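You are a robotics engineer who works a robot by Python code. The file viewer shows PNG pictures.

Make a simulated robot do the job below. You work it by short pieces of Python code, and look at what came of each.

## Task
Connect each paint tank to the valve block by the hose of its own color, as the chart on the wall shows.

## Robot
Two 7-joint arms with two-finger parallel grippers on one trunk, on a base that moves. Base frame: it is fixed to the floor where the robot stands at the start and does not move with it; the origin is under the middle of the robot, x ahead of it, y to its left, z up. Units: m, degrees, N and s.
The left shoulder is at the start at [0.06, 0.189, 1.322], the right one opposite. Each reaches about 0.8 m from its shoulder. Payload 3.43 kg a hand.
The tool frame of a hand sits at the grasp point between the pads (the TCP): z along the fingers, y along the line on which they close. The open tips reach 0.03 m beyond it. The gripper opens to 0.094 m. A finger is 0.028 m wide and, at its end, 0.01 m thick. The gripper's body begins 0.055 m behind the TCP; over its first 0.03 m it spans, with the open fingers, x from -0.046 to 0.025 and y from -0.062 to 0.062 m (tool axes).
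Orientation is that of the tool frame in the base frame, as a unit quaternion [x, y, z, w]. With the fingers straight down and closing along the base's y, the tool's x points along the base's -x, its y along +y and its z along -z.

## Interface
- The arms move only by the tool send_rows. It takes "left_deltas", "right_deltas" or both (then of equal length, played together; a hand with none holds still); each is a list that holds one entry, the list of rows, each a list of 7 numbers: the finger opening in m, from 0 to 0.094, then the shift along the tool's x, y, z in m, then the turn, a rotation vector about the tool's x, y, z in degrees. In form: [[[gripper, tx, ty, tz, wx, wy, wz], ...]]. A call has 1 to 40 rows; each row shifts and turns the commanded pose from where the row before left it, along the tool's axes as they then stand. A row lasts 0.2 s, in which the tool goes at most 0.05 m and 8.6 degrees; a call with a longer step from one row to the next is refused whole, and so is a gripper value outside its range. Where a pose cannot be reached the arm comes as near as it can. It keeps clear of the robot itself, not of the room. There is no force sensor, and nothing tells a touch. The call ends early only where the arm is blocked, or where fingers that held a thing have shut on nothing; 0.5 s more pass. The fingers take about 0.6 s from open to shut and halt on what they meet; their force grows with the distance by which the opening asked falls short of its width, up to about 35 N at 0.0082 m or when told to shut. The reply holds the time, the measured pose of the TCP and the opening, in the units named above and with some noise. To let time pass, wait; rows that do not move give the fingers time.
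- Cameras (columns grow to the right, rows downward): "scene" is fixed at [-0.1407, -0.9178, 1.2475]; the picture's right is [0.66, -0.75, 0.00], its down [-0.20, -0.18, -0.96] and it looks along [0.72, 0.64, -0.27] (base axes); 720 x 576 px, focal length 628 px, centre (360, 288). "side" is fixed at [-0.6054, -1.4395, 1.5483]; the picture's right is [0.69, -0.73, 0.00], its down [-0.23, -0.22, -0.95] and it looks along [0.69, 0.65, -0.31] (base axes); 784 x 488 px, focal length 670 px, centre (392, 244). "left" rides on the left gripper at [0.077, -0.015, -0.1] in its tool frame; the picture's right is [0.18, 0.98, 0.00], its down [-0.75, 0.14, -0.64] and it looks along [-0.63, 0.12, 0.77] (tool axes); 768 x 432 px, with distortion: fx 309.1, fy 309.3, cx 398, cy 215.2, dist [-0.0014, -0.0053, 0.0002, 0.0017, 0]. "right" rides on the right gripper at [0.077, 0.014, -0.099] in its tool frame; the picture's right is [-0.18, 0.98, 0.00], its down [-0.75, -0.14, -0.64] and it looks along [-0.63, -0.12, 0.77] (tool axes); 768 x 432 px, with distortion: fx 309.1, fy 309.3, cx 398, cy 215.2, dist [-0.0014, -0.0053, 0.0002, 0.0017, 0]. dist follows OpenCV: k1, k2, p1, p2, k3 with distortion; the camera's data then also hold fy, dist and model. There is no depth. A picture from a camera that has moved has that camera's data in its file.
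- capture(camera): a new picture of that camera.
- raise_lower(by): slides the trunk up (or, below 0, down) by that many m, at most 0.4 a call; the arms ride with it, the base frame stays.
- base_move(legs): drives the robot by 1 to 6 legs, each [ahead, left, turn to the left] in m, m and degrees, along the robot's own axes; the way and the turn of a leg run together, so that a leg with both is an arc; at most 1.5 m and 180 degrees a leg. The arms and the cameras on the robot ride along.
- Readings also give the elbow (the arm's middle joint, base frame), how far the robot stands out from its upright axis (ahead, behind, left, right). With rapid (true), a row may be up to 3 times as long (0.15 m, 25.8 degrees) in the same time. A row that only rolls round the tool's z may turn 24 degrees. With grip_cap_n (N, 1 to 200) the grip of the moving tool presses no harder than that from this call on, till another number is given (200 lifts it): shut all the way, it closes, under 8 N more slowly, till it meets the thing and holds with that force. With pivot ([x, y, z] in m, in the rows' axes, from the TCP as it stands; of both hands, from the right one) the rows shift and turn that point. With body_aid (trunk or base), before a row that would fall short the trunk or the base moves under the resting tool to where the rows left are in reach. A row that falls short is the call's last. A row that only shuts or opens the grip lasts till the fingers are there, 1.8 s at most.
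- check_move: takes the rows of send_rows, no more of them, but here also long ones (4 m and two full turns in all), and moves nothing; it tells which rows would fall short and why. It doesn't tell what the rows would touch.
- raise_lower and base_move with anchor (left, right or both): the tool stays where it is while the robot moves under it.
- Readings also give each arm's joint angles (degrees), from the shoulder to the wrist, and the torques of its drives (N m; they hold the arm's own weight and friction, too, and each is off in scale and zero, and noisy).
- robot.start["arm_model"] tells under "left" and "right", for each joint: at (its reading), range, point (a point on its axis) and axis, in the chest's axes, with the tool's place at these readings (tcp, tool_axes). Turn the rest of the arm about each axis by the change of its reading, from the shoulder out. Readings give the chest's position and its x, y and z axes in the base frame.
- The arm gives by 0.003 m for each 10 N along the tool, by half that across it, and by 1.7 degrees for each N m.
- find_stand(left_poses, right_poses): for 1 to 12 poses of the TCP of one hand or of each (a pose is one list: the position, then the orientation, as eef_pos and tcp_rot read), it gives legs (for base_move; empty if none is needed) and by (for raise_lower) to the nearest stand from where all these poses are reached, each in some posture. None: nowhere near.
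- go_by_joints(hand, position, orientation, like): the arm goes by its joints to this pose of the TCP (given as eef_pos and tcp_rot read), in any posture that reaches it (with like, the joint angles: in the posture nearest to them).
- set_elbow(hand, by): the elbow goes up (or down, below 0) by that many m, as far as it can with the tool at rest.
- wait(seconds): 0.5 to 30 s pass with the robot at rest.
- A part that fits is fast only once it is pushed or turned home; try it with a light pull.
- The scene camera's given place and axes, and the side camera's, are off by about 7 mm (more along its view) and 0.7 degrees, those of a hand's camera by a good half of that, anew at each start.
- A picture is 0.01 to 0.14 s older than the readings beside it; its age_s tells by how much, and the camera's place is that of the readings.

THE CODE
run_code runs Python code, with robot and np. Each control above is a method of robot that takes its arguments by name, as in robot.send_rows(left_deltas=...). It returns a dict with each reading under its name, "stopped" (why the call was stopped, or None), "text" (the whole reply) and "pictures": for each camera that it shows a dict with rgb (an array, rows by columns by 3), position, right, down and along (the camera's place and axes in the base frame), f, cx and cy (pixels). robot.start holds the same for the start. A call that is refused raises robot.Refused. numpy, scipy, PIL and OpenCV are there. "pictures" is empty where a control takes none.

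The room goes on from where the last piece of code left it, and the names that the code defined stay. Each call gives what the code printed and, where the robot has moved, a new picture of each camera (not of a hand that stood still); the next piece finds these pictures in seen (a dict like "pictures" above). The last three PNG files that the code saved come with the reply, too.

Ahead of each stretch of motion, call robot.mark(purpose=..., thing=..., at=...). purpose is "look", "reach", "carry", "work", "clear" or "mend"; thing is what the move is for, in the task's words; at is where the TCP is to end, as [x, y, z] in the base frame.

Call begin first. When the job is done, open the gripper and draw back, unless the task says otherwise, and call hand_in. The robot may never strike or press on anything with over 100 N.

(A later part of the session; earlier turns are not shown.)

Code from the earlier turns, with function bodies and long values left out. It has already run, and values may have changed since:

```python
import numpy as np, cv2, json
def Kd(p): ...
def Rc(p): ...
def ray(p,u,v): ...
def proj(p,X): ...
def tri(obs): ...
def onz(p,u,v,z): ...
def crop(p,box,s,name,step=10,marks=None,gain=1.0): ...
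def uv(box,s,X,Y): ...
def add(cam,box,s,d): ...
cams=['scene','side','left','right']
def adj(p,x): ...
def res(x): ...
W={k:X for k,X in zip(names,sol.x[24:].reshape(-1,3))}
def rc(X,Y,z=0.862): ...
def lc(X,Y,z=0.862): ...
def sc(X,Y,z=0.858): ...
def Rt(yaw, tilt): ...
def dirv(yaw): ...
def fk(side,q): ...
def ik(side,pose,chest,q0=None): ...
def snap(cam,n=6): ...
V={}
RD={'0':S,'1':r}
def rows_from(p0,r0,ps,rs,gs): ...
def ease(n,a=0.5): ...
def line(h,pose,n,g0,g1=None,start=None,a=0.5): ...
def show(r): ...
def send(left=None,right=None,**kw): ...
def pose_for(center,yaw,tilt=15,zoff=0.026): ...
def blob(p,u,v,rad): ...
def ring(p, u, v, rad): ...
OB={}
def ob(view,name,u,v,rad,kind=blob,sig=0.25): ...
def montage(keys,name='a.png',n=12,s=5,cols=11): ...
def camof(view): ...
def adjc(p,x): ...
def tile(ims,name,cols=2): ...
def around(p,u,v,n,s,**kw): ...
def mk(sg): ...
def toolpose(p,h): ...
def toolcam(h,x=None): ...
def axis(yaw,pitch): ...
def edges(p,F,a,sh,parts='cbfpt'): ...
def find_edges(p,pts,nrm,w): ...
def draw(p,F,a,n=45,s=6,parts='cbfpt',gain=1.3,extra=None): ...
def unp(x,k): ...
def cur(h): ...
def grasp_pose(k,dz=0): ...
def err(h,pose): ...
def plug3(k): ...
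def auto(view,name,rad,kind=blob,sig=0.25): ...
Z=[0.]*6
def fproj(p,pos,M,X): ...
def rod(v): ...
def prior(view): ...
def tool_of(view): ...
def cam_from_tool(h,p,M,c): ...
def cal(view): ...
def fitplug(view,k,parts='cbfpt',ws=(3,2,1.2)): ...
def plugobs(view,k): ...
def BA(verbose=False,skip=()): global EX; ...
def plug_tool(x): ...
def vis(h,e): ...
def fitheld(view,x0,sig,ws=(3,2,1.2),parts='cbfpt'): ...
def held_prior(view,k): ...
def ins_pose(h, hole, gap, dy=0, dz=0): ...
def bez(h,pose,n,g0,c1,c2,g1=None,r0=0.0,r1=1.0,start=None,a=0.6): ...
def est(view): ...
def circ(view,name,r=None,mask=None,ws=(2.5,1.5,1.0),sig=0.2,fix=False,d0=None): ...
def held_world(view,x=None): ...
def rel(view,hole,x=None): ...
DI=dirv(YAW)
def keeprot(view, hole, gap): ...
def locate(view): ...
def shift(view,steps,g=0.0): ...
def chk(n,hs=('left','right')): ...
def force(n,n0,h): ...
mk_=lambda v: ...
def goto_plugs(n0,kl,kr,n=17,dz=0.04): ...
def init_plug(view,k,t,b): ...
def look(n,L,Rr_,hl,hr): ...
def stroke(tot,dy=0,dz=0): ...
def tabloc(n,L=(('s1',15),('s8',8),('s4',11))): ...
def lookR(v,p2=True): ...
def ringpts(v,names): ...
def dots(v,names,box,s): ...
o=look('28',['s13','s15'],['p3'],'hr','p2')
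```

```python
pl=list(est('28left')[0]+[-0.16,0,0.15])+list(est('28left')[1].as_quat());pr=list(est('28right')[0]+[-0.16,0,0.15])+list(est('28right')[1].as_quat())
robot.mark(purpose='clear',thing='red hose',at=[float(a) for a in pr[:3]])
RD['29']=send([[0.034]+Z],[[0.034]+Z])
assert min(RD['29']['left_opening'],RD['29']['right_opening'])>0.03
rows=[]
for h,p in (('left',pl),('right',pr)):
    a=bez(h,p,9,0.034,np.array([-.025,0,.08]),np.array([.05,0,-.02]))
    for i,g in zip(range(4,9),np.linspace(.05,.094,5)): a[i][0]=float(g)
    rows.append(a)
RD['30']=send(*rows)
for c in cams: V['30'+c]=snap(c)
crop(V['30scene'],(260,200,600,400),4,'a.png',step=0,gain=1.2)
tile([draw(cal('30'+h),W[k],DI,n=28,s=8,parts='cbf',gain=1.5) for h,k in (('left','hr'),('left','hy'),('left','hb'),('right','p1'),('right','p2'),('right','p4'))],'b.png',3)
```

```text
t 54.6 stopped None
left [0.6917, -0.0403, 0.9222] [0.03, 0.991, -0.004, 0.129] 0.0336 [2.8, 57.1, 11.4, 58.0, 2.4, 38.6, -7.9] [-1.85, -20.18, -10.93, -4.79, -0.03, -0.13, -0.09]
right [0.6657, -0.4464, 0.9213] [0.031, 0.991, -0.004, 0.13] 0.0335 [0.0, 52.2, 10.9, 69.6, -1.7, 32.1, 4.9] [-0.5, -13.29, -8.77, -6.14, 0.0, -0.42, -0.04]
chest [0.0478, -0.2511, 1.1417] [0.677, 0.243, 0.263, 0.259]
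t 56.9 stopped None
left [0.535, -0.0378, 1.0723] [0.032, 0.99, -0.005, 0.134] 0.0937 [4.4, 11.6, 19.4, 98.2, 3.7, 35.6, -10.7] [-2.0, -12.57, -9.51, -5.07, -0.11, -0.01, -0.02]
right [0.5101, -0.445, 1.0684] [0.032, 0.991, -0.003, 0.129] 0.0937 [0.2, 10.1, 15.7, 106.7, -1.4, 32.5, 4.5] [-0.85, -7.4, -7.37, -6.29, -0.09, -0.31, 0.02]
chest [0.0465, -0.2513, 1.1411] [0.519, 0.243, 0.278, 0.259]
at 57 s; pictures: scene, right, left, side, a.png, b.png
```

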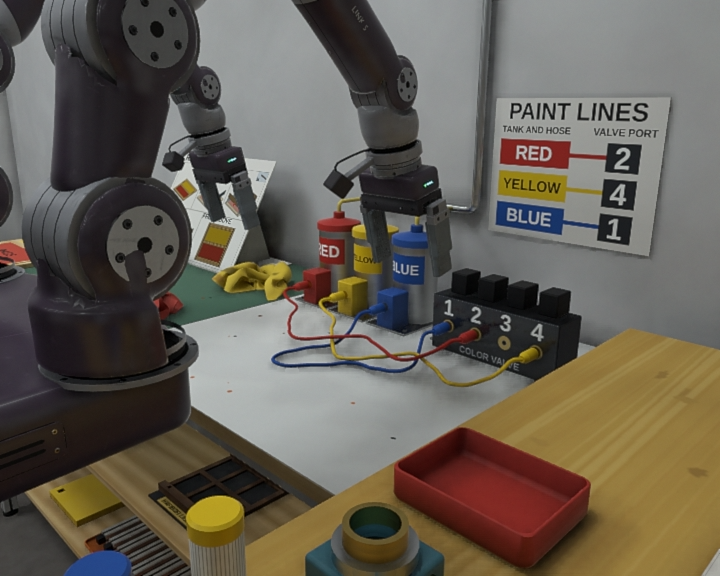

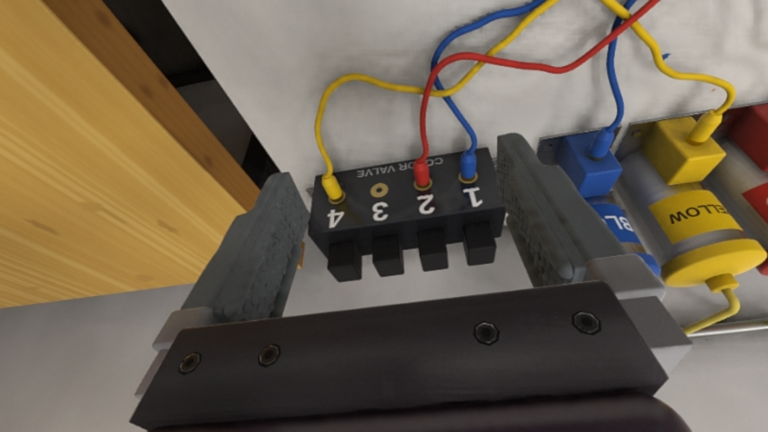

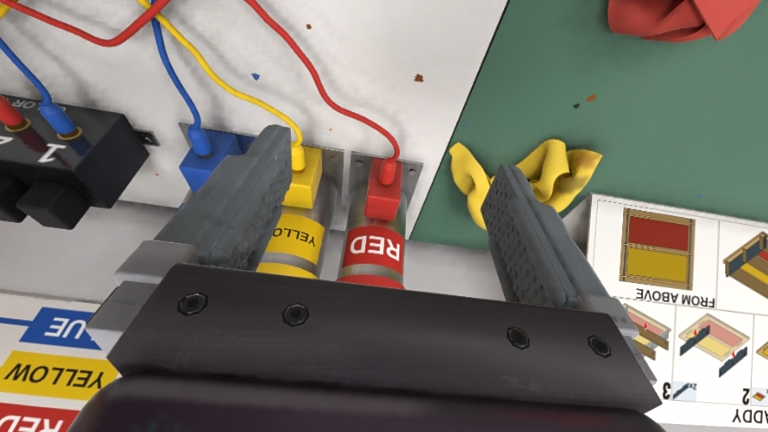

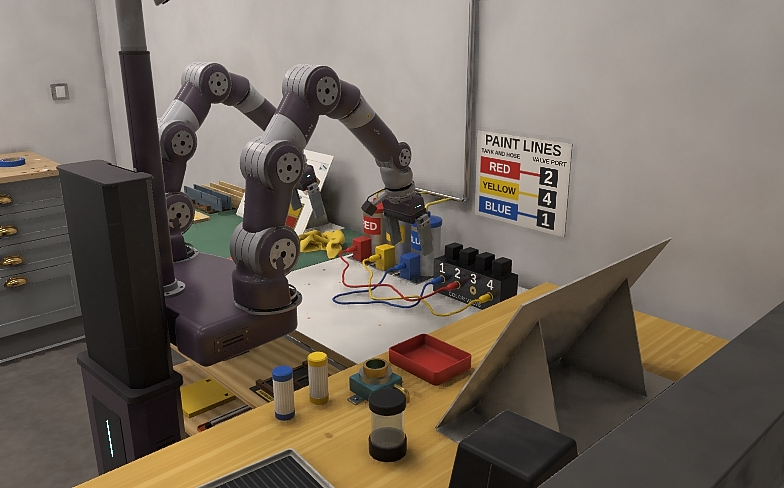

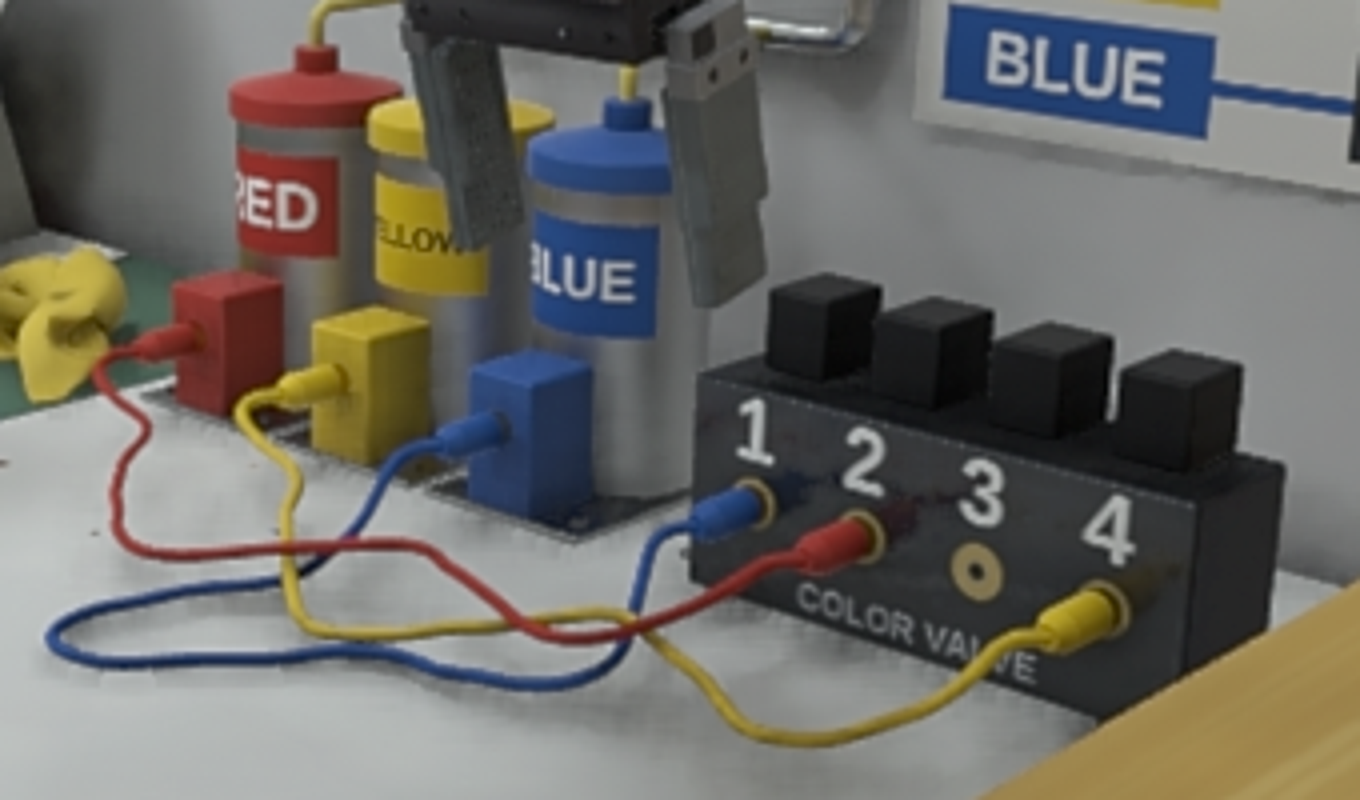

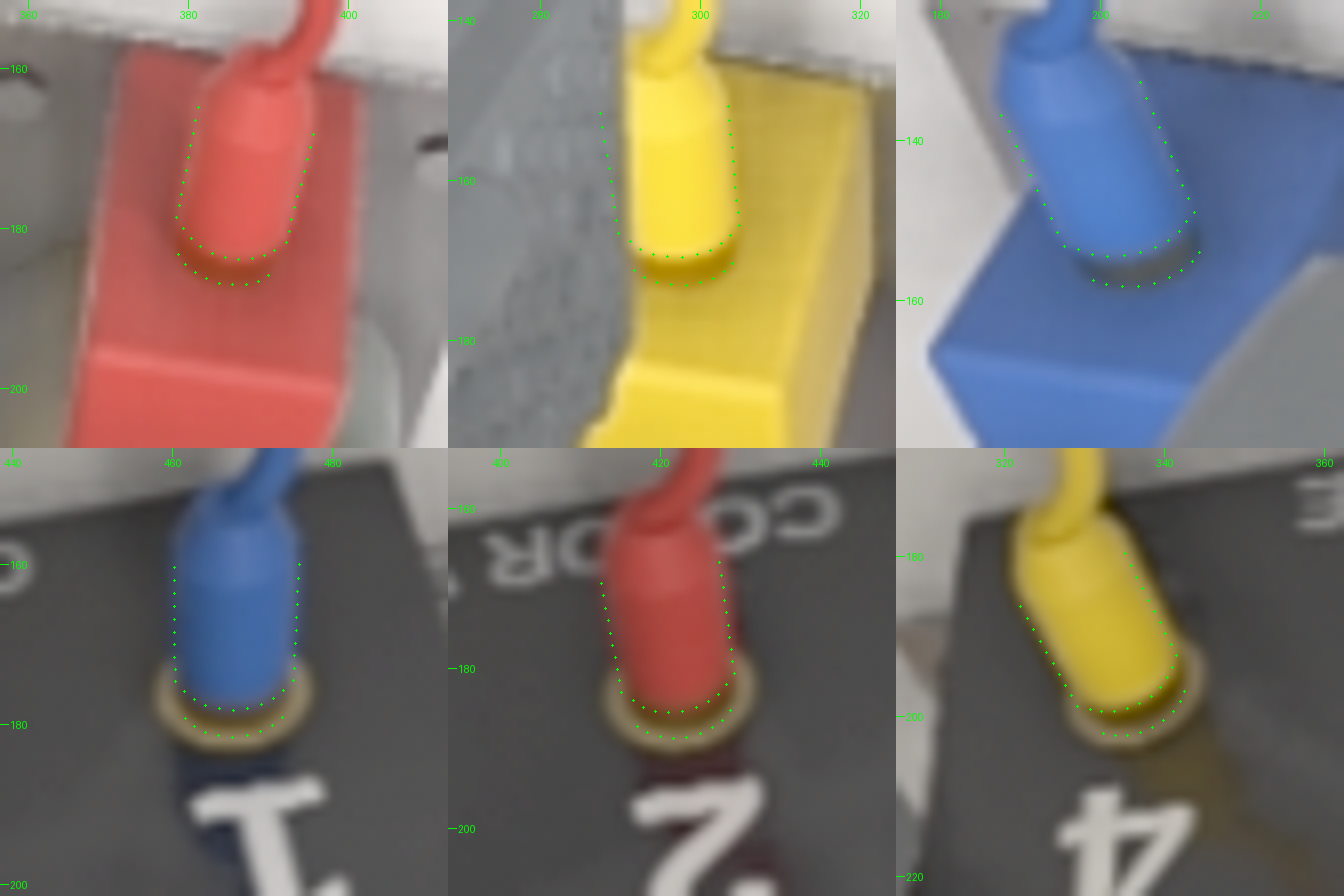

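Request:
hand_in()

```text
Handed in.
```

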